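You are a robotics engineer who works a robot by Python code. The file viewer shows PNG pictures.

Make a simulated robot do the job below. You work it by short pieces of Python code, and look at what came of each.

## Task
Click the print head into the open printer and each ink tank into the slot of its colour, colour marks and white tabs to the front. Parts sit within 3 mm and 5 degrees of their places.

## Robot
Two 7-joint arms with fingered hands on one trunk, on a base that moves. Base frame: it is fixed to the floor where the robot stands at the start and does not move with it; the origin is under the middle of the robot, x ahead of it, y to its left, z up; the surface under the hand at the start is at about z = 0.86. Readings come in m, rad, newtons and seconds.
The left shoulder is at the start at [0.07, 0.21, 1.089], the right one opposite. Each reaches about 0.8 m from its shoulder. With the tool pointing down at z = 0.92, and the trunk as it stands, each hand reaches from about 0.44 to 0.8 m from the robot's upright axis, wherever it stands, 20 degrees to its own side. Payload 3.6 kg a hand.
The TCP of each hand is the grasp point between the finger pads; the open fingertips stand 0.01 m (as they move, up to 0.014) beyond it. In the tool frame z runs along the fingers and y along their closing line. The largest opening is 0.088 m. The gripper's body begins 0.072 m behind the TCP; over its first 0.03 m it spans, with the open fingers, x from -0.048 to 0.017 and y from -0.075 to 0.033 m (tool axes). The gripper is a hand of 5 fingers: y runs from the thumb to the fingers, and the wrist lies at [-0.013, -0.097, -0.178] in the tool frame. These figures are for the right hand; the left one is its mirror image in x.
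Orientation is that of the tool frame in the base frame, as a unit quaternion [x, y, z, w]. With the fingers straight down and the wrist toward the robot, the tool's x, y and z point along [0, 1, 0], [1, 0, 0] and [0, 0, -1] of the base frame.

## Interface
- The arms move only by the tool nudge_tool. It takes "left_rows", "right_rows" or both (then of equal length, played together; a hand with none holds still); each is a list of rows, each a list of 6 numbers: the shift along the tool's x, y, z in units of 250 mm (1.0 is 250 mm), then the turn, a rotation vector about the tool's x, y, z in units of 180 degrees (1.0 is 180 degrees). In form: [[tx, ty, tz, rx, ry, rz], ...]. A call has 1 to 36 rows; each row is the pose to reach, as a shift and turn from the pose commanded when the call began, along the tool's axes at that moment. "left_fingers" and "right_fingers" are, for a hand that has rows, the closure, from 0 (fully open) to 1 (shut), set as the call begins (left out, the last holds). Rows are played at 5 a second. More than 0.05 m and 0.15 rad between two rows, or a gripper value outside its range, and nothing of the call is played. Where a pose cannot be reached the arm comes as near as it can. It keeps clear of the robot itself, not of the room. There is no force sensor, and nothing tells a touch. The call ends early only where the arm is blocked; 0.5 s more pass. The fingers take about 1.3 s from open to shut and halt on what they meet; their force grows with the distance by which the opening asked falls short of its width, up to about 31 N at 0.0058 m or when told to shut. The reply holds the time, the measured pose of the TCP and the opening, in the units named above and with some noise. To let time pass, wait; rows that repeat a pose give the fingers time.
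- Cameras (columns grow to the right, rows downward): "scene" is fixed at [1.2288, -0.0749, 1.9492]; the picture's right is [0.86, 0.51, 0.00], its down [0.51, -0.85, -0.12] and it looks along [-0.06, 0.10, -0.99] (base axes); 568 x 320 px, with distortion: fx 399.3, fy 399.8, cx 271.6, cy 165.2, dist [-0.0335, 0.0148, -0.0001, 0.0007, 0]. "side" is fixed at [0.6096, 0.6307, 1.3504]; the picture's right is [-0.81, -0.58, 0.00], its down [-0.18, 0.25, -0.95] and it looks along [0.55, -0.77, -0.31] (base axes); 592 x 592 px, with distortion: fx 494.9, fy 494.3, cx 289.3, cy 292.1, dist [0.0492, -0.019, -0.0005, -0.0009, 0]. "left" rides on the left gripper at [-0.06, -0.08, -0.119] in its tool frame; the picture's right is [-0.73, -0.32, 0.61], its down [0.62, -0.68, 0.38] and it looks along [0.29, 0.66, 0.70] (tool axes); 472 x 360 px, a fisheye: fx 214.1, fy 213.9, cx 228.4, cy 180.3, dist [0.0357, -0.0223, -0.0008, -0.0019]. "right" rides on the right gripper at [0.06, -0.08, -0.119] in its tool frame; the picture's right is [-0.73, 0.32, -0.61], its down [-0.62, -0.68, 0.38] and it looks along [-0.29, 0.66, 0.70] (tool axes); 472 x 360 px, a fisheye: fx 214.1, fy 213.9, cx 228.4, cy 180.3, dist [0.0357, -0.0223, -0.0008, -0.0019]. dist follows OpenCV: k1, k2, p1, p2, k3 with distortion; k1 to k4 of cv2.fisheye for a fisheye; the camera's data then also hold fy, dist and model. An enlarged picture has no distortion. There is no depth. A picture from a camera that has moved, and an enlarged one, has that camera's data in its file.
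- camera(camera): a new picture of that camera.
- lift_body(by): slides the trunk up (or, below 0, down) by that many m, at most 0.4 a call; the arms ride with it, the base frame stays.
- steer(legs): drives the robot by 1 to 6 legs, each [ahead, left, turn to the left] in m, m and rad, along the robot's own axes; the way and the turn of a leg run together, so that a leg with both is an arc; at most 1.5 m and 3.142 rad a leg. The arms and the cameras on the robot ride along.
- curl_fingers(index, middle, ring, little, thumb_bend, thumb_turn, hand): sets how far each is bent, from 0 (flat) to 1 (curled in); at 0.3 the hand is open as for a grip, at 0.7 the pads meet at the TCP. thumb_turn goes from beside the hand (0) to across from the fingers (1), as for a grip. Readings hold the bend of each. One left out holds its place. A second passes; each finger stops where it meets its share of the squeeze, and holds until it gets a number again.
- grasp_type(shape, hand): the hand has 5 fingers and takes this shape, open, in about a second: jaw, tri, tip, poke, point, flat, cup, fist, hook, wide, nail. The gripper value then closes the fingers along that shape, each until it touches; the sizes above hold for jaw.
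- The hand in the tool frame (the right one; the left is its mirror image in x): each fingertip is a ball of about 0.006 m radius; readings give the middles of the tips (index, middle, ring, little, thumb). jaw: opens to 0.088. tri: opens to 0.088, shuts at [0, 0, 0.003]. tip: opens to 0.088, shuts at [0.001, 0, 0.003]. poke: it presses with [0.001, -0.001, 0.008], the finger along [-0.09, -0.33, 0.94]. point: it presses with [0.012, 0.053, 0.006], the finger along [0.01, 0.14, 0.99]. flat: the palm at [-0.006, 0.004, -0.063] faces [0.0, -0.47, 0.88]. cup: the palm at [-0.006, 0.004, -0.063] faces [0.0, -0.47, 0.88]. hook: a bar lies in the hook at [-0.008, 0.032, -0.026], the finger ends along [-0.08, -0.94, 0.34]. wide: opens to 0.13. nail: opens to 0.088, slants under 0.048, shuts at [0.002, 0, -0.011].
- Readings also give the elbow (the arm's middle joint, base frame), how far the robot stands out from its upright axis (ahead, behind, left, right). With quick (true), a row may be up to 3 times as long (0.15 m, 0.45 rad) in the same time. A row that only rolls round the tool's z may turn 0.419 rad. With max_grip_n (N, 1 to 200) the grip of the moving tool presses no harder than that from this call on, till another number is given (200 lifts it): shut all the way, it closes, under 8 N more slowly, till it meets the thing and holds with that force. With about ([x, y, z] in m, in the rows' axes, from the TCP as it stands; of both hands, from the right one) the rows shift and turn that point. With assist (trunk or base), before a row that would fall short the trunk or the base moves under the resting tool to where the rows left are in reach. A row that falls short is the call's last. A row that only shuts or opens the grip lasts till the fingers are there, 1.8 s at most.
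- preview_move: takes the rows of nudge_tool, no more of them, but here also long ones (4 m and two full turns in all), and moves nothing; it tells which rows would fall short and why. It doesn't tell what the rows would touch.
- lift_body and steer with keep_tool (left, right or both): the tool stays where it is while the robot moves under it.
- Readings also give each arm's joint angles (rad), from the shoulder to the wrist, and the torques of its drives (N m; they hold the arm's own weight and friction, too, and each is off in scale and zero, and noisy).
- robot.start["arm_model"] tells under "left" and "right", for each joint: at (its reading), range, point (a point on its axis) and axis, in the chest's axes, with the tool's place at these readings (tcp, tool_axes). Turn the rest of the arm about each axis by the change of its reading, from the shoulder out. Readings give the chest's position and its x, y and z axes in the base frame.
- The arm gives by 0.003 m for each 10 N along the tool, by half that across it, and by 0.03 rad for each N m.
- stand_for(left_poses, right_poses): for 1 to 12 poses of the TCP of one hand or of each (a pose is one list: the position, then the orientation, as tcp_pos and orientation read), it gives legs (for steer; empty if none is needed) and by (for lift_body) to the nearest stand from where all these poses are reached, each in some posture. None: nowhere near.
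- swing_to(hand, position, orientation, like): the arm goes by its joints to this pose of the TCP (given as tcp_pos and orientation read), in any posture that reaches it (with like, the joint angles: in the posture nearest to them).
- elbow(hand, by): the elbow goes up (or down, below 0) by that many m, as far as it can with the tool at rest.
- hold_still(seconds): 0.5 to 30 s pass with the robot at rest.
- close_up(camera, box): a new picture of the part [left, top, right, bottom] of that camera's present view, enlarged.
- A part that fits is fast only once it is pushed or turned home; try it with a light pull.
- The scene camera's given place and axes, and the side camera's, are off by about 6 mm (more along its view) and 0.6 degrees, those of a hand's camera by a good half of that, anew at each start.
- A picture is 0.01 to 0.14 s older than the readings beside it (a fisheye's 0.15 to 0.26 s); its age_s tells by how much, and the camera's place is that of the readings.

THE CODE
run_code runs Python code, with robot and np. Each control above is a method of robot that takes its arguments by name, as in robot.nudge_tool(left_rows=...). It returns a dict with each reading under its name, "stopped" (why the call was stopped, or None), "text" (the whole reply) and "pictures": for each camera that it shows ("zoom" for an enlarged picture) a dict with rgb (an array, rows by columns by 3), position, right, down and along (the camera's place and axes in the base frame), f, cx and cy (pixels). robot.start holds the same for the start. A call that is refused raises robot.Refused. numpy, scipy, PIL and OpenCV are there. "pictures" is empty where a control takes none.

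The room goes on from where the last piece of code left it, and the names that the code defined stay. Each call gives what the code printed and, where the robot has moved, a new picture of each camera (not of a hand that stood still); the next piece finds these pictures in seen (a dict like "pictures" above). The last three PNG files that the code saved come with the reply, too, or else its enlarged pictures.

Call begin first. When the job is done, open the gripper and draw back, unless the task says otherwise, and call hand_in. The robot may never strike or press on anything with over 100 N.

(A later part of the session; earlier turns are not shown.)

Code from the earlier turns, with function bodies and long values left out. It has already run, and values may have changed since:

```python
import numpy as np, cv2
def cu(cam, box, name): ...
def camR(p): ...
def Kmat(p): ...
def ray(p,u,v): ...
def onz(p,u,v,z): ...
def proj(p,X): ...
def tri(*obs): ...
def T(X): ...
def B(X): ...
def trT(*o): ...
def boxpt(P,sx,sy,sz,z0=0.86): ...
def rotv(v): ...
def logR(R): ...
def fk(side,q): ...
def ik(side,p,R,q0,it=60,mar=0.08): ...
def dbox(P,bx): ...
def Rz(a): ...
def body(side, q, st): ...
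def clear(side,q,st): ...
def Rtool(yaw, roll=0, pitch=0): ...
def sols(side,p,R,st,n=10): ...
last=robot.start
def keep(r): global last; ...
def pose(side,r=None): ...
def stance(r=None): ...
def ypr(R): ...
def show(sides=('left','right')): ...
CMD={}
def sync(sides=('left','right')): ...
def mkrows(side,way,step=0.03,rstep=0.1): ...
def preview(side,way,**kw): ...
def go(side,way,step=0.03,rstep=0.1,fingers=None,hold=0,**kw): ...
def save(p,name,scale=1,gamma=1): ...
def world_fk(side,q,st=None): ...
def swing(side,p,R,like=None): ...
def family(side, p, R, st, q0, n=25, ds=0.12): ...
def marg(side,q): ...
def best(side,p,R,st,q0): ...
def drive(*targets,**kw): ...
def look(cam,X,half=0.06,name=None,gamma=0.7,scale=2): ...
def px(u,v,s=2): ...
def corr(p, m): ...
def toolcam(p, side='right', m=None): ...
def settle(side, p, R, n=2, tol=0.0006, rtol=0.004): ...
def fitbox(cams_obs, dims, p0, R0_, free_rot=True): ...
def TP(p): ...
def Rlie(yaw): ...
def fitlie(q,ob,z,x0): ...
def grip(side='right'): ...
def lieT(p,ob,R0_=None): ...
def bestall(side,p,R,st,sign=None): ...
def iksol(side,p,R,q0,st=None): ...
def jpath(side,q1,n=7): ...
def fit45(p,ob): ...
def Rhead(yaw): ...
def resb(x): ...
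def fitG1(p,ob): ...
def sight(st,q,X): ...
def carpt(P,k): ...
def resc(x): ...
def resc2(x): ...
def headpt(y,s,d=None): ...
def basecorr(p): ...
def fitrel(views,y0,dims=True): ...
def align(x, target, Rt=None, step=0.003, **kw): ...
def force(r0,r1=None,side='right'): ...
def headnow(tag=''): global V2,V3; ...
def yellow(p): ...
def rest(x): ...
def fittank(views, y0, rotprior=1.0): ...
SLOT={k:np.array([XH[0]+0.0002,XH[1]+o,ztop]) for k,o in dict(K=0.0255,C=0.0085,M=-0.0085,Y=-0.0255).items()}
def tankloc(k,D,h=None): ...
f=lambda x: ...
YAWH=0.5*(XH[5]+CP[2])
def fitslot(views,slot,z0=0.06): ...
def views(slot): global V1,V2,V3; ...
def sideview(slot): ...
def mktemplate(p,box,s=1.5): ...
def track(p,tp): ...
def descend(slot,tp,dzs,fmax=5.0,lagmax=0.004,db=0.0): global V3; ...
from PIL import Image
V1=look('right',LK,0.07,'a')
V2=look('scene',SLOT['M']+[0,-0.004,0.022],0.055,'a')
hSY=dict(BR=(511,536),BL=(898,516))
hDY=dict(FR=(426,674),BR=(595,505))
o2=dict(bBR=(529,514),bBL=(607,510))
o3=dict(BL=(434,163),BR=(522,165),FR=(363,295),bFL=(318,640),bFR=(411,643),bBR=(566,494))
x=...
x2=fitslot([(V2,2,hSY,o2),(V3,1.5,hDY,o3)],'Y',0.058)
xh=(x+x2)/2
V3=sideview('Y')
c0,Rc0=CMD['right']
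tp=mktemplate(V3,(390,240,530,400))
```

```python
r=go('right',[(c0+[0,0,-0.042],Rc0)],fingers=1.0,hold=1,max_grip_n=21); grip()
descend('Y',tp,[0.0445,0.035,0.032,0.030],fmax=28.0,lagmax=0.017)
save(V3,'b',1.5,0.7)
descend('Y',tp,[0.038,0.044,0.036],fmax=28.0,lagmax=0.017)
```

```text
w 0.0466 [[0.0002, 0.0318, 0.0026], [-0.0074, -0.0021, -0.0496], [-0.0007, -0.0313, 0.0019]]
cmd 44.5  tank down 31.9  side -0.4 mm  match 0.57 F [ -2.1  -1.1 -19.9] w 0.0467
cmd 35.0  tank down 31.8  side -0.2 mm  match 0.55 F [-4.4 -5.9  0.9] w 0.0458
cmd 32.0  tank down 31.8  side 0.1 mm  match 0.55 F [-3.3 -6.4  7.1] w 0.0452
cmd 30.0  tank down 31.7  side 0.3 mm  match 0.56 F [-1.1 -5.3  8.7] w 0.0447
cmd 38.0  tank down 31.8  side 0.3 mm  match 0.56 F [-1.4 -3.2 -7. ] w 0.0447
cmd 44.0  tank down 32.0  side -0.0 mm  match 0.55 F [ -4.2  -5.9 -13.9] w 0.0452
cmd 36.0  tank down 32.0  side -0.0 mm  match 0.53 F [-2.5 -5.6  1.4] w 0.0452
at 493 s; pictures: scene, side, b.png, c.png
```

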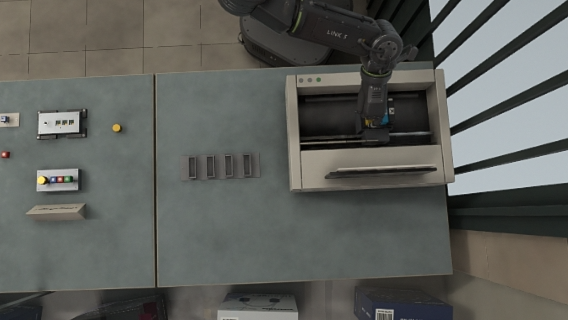

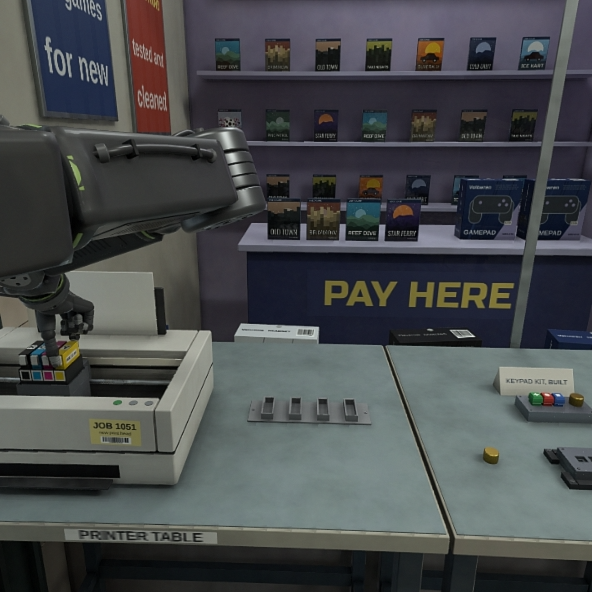

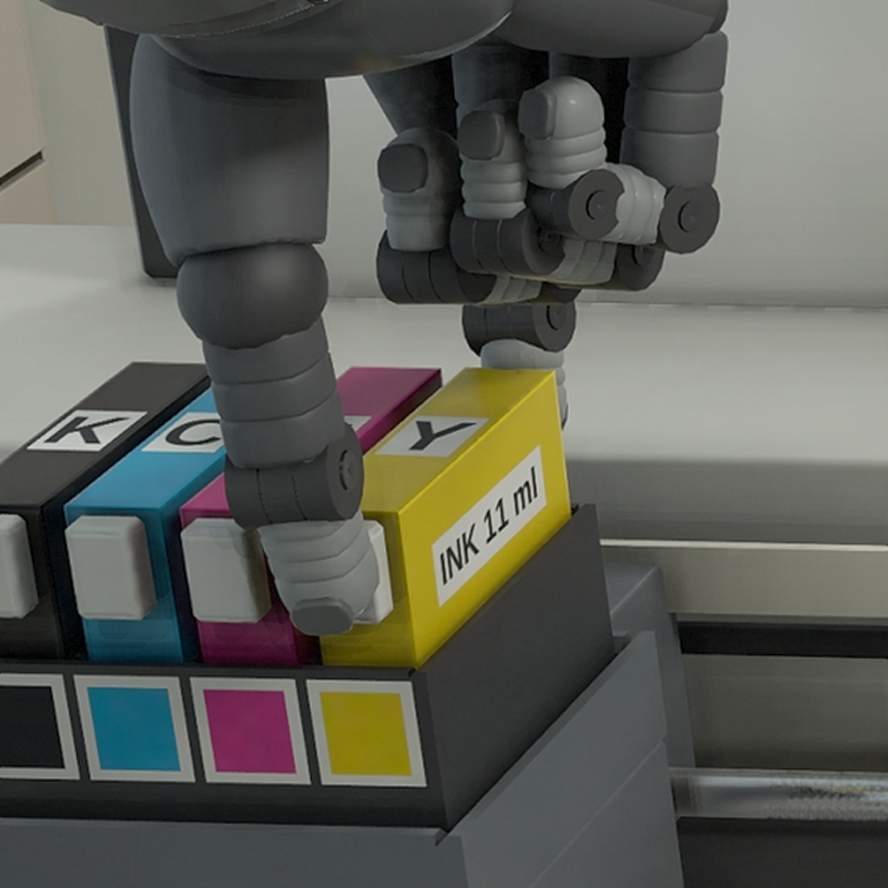

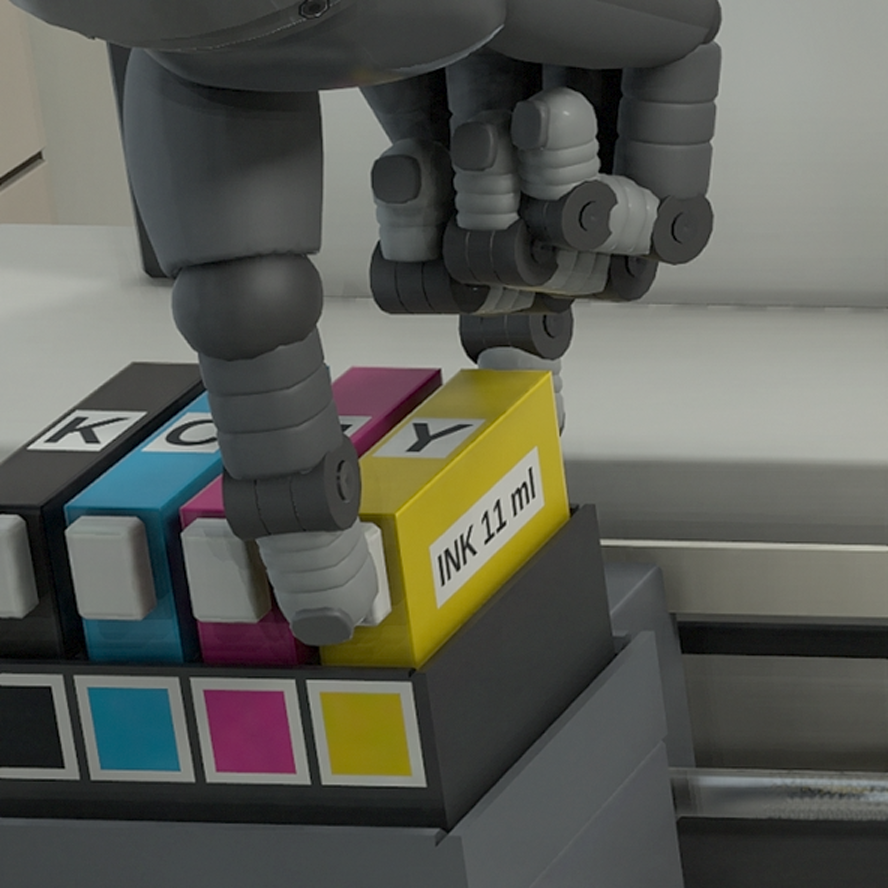

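```python
cc=c0+[0,0,-0.036]
r=go('right',[(cc,Rc0)],fingers=0.3,hold=4); grip()
r=go('right',[(cc,Rc0)],fingers=0.2,hold=2); grip()
r=go('right',[((cc[0],cc[1],1.07),Rtool(0))],step=0.008,hold=1)
r=go('right',[((0.505,1.12,1.085),Rtool(0))],step=0.02,hold=1); show(['right'])
views('C')
```

```text
w 0.0605 [[0.0, 0.0369, 0.0032], [-0.0072, -0.0031, -0.0389], [-0.0007, -0.038, 0.0019]]
w 0.067 [[-0.0001, 0.0413, 0.0027], [-0.0072, -0.0031, -0.0389], [0.0005, -0.0421, 0.0024]]
t 500.1 stance [-0.16   1.131 57.038  1.311] out [0.388, 0.267, 0.406, 0.61]
right [0.5055 1.1203 1.0835] ypr [ 0.1 -0.2 -0.3] w 0.067 q [ 1.61  1.89 -1.76  2.06  0.85 -1.23  1.32] elbow [0.266 0.855 1.303] clr 0.103 paper
at 500 s; pictures: scene, right, side, a.png, b.png, c.png
```

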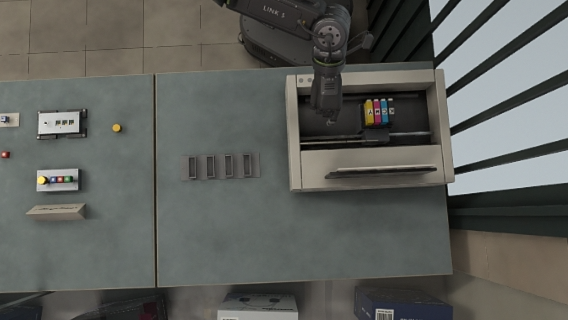

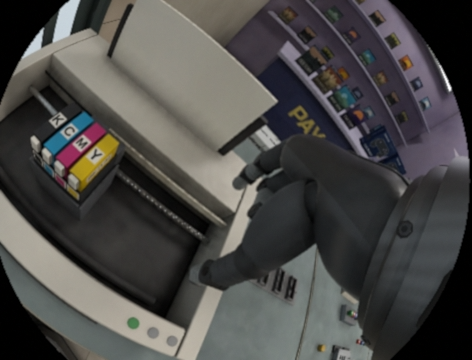

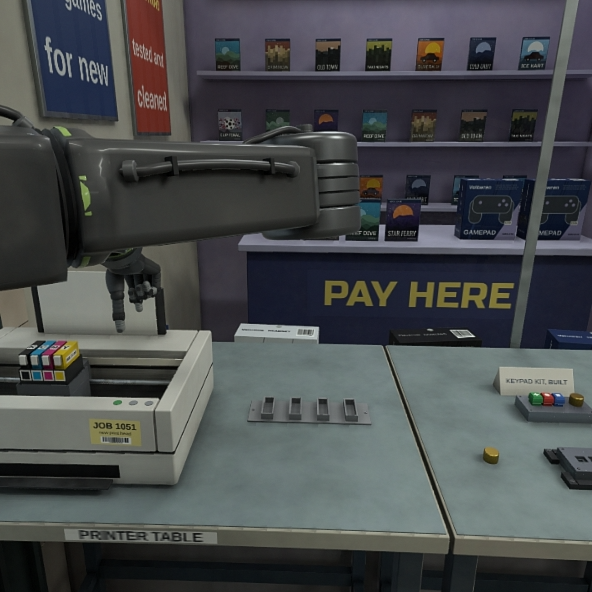

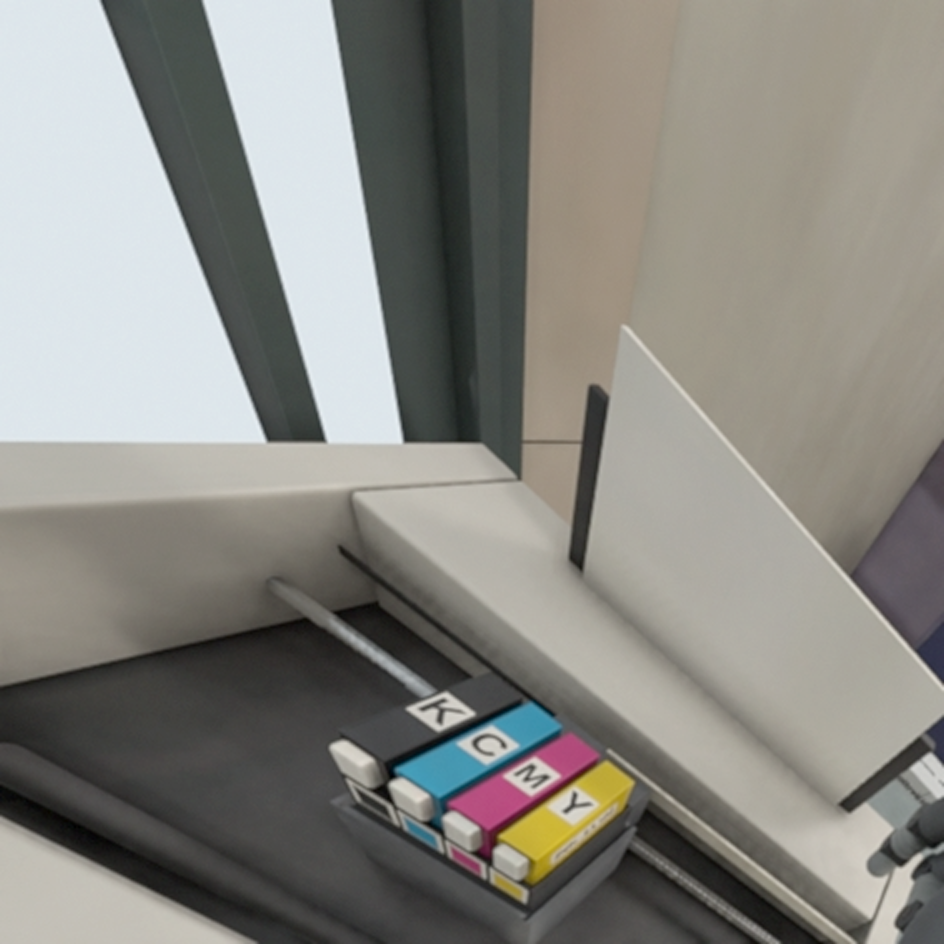

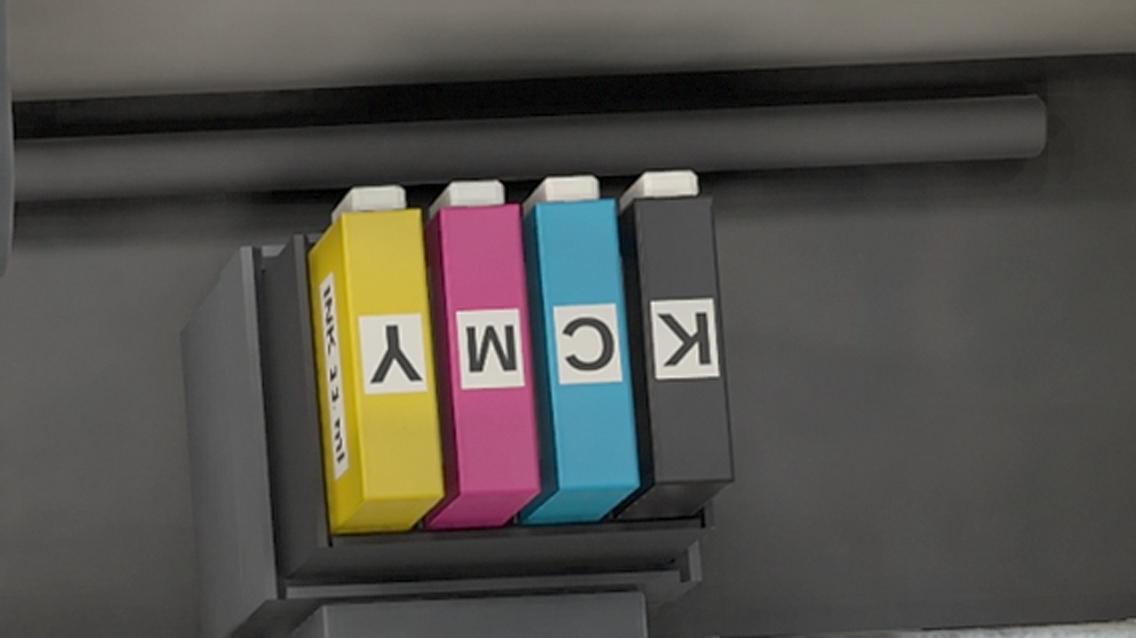

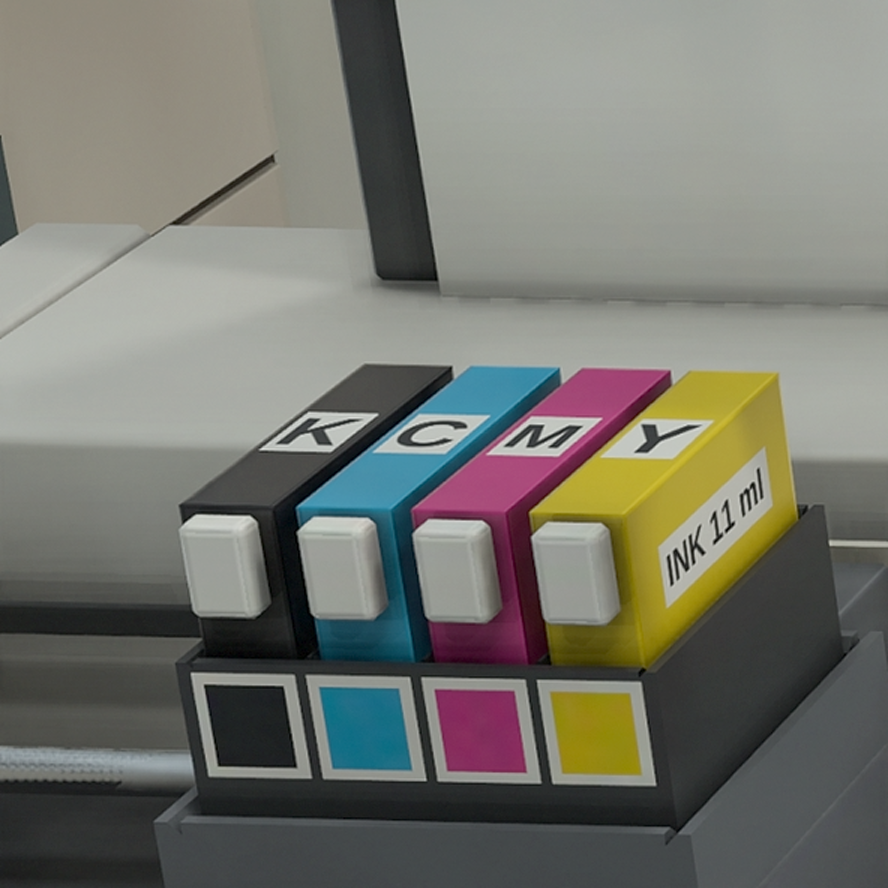

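```python
ob={'K':(dict(FR=(635,200),FL=(711,197),BL=(733,478),BR=(656,483)),dict(FL=(180,506),FR=(275,508),BL=(364,364),BR=(452,366))),
'C':(dict(FR=(536,203),FL=(613,199),BL=(638,486),BR=(558,490)),dict(FL=(298,508),FR=(393,510),BL=(472,366),BR=(560,368))),
'M':(dict(FR=(439,208),FL=(518,204),BL=(540,490),BR=(460,494)),dict(FL=(413,510),FR=(508,512),BL=(583,368),BR=(671,371))),
'Y':(dict(FR=(341,213),FL=(420,209),BL=(443,496),BR=(363,500)),dict(FL=(530,512),FR=(625,515),BL=(690,371),BR=(778,373)))}
for k,(o2,o3) in ob.items():
    fitslot([(V2,2,dict(FR=(293,236),BR=(317,547),BL=(715,528)),o2),(V3,1.5,dict(FL=(175,663),FR=(657,673),BR=(822,506)),o3)],k,0.023)
way=[((0.49,0.98,1.09),Rtool(0)),((0.46,0.86,1.10),Rtool(0))]
r=preview('right',way,step=0.03)
if 'short' not in r['text'].split('\n')[0]:
    r=go('right',way,step=0.025,fingers=0.0,hold=2); show()
r=keep(robot.hold_still(seconds=2))
V2=look('scene',SLOT['C']+[0,-0.004,0.022],0.055,'b'); V3=look('side',SLOT['C']+[0,-0.004,0.0],0.09,'c',scale=1.5)
Image.fromarray(robot.camera(camera='scene')['pictures']['scene']['rgb']).resize((1136,640)).save('a.png')
```

```text
K bottom offset (mm) [ -0.11  -0.13 -30.94] turn deg [-0.   -0.2  -0.47] max res 2.9 at 20
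C bottom offset (mm) [ -0.17  -0.02 -30.92] turn deg [ 0.29 -0.04  0.04] max res 2.8 at 20
M bottom offset (mm) [ -0.2    0.09 -30.93] turn deg [ 0.55  0.04 -0.37] max res 3.0 at 20
Y bottom offset (mm) [ -0.17   0.18 -31.02] turn deg [0.66 0.12 0.08] max res 2.8 at 20
every row is in reach
right fingertips at the last pose, as now bent (base frame): [[0.994, 0.053, 1.096], [0.964, 0.086, 1.138], [0.95, 0.081, 1.146], [0.941, 0.076, 1.151], [0.948, 0.122, 1.097]]
t 503.5 stance [-0.161  1.13  57.038  1.311] out [0.267, 0.267, 0.406, 0.721]
left [-0.4389  1.3753  0.5294] ypr [53.3 12.1 25.8] w 0.0878 q [-0.26  0.23 -0.06  0.43  0.32  0.04 -0.27] elbow [-0.385  1.301  1.016] clr 0.072 wall
right [0.4614 0.858  1.1007] ypr [ 0.1 -0.2 -0.5] w 0.088 q [ 1.48  2.56 -1.69  1.94  1.26 -0.8   0.53] elbow [0.083 0.771 1.328] clr 0.23 printer
at 505 s; pictures: scene, right, side, b.png, c.png, a.png
```

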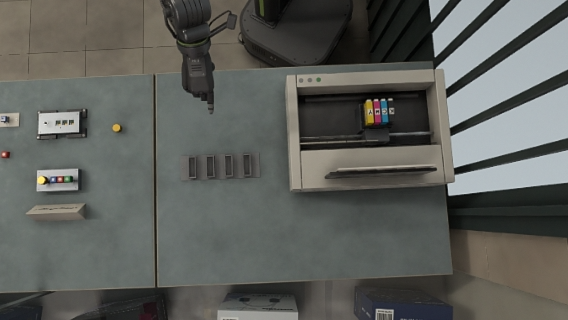

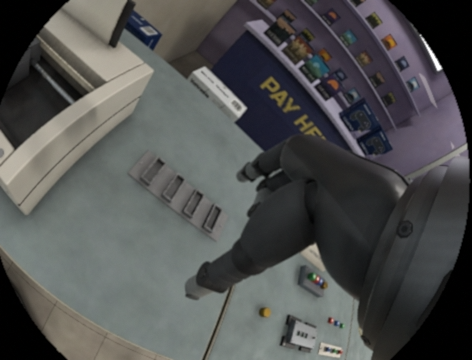

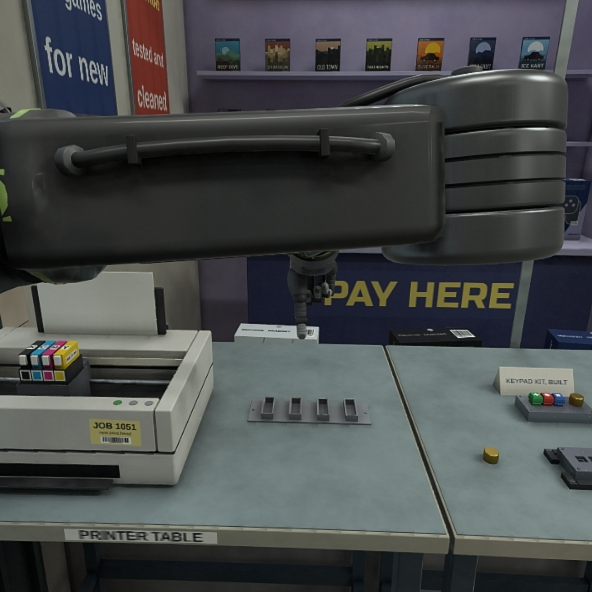

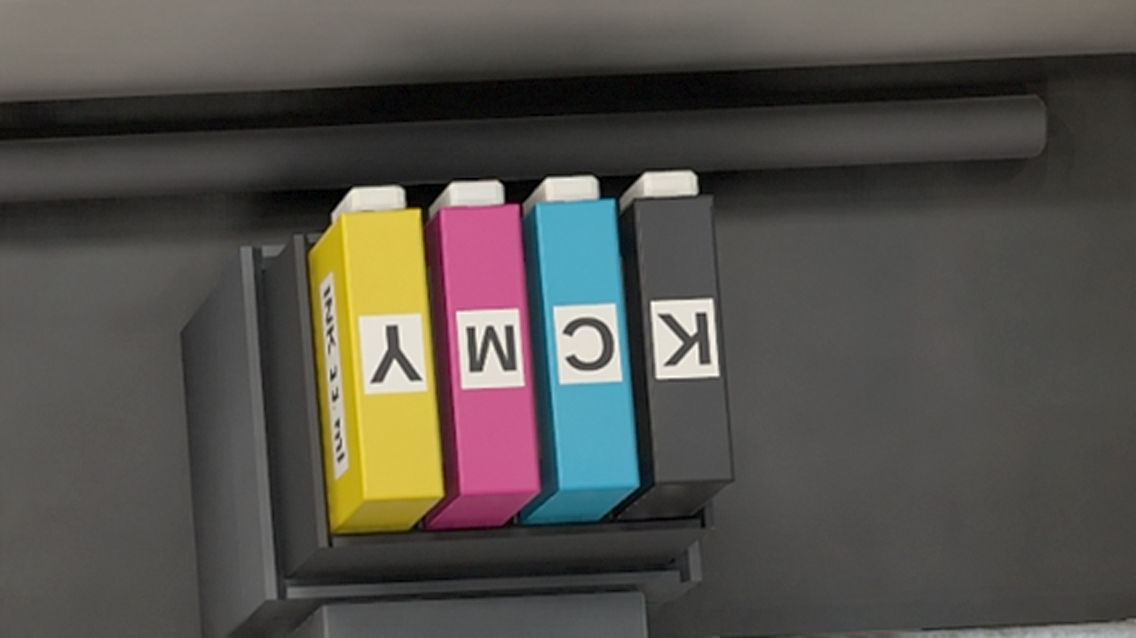

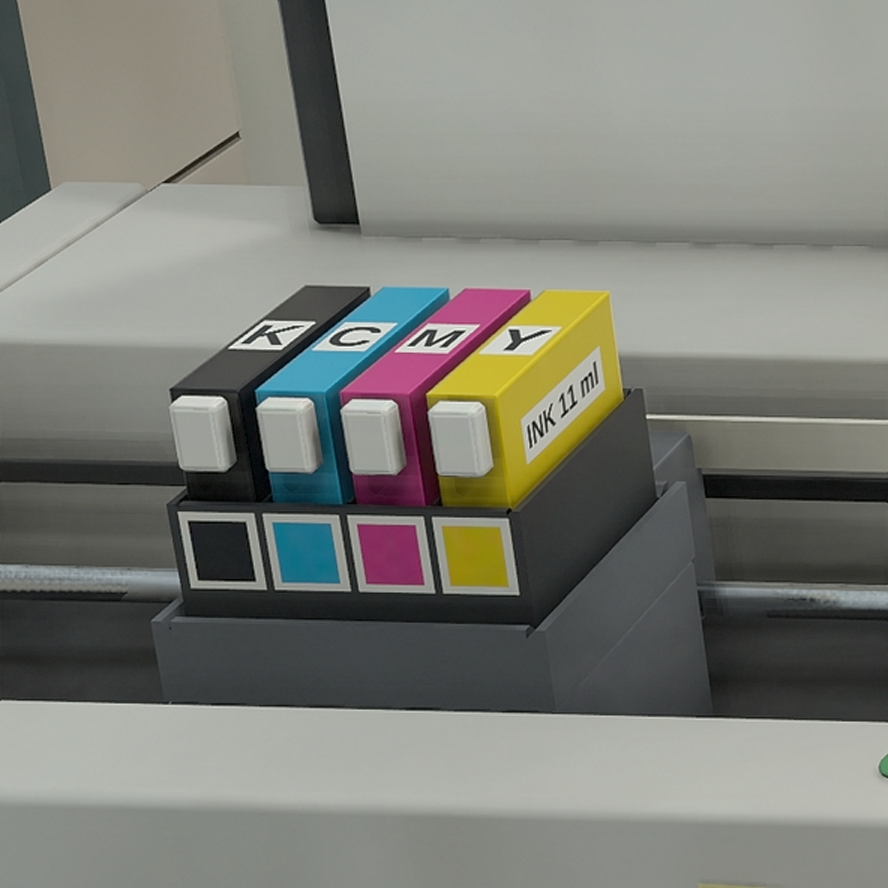

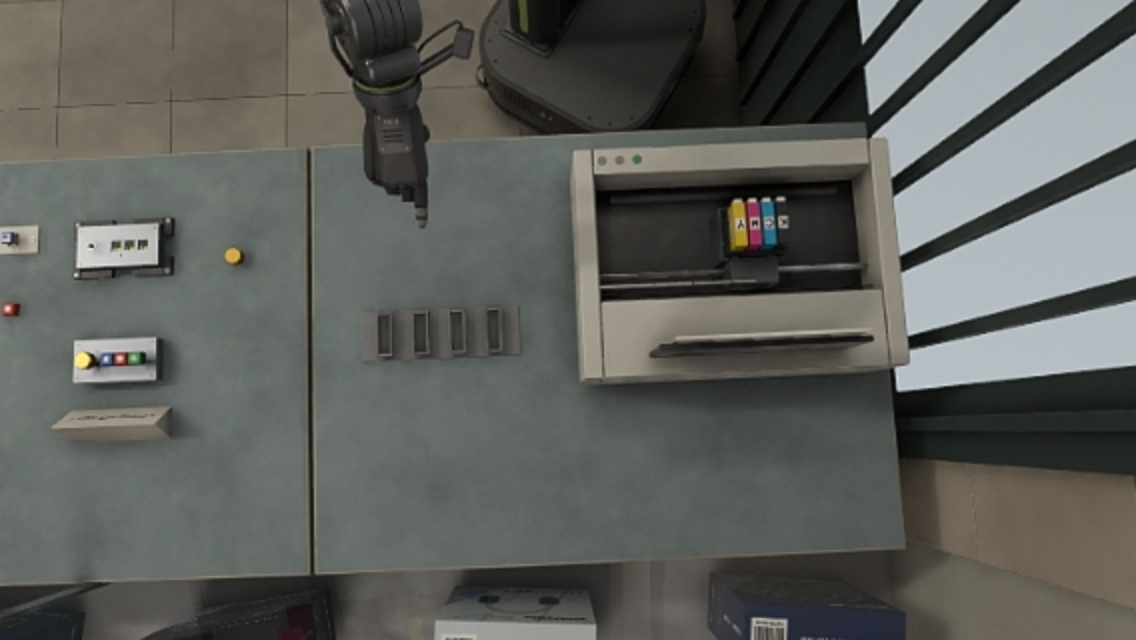

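Request:
hand_in()

```text
Handed in.
```

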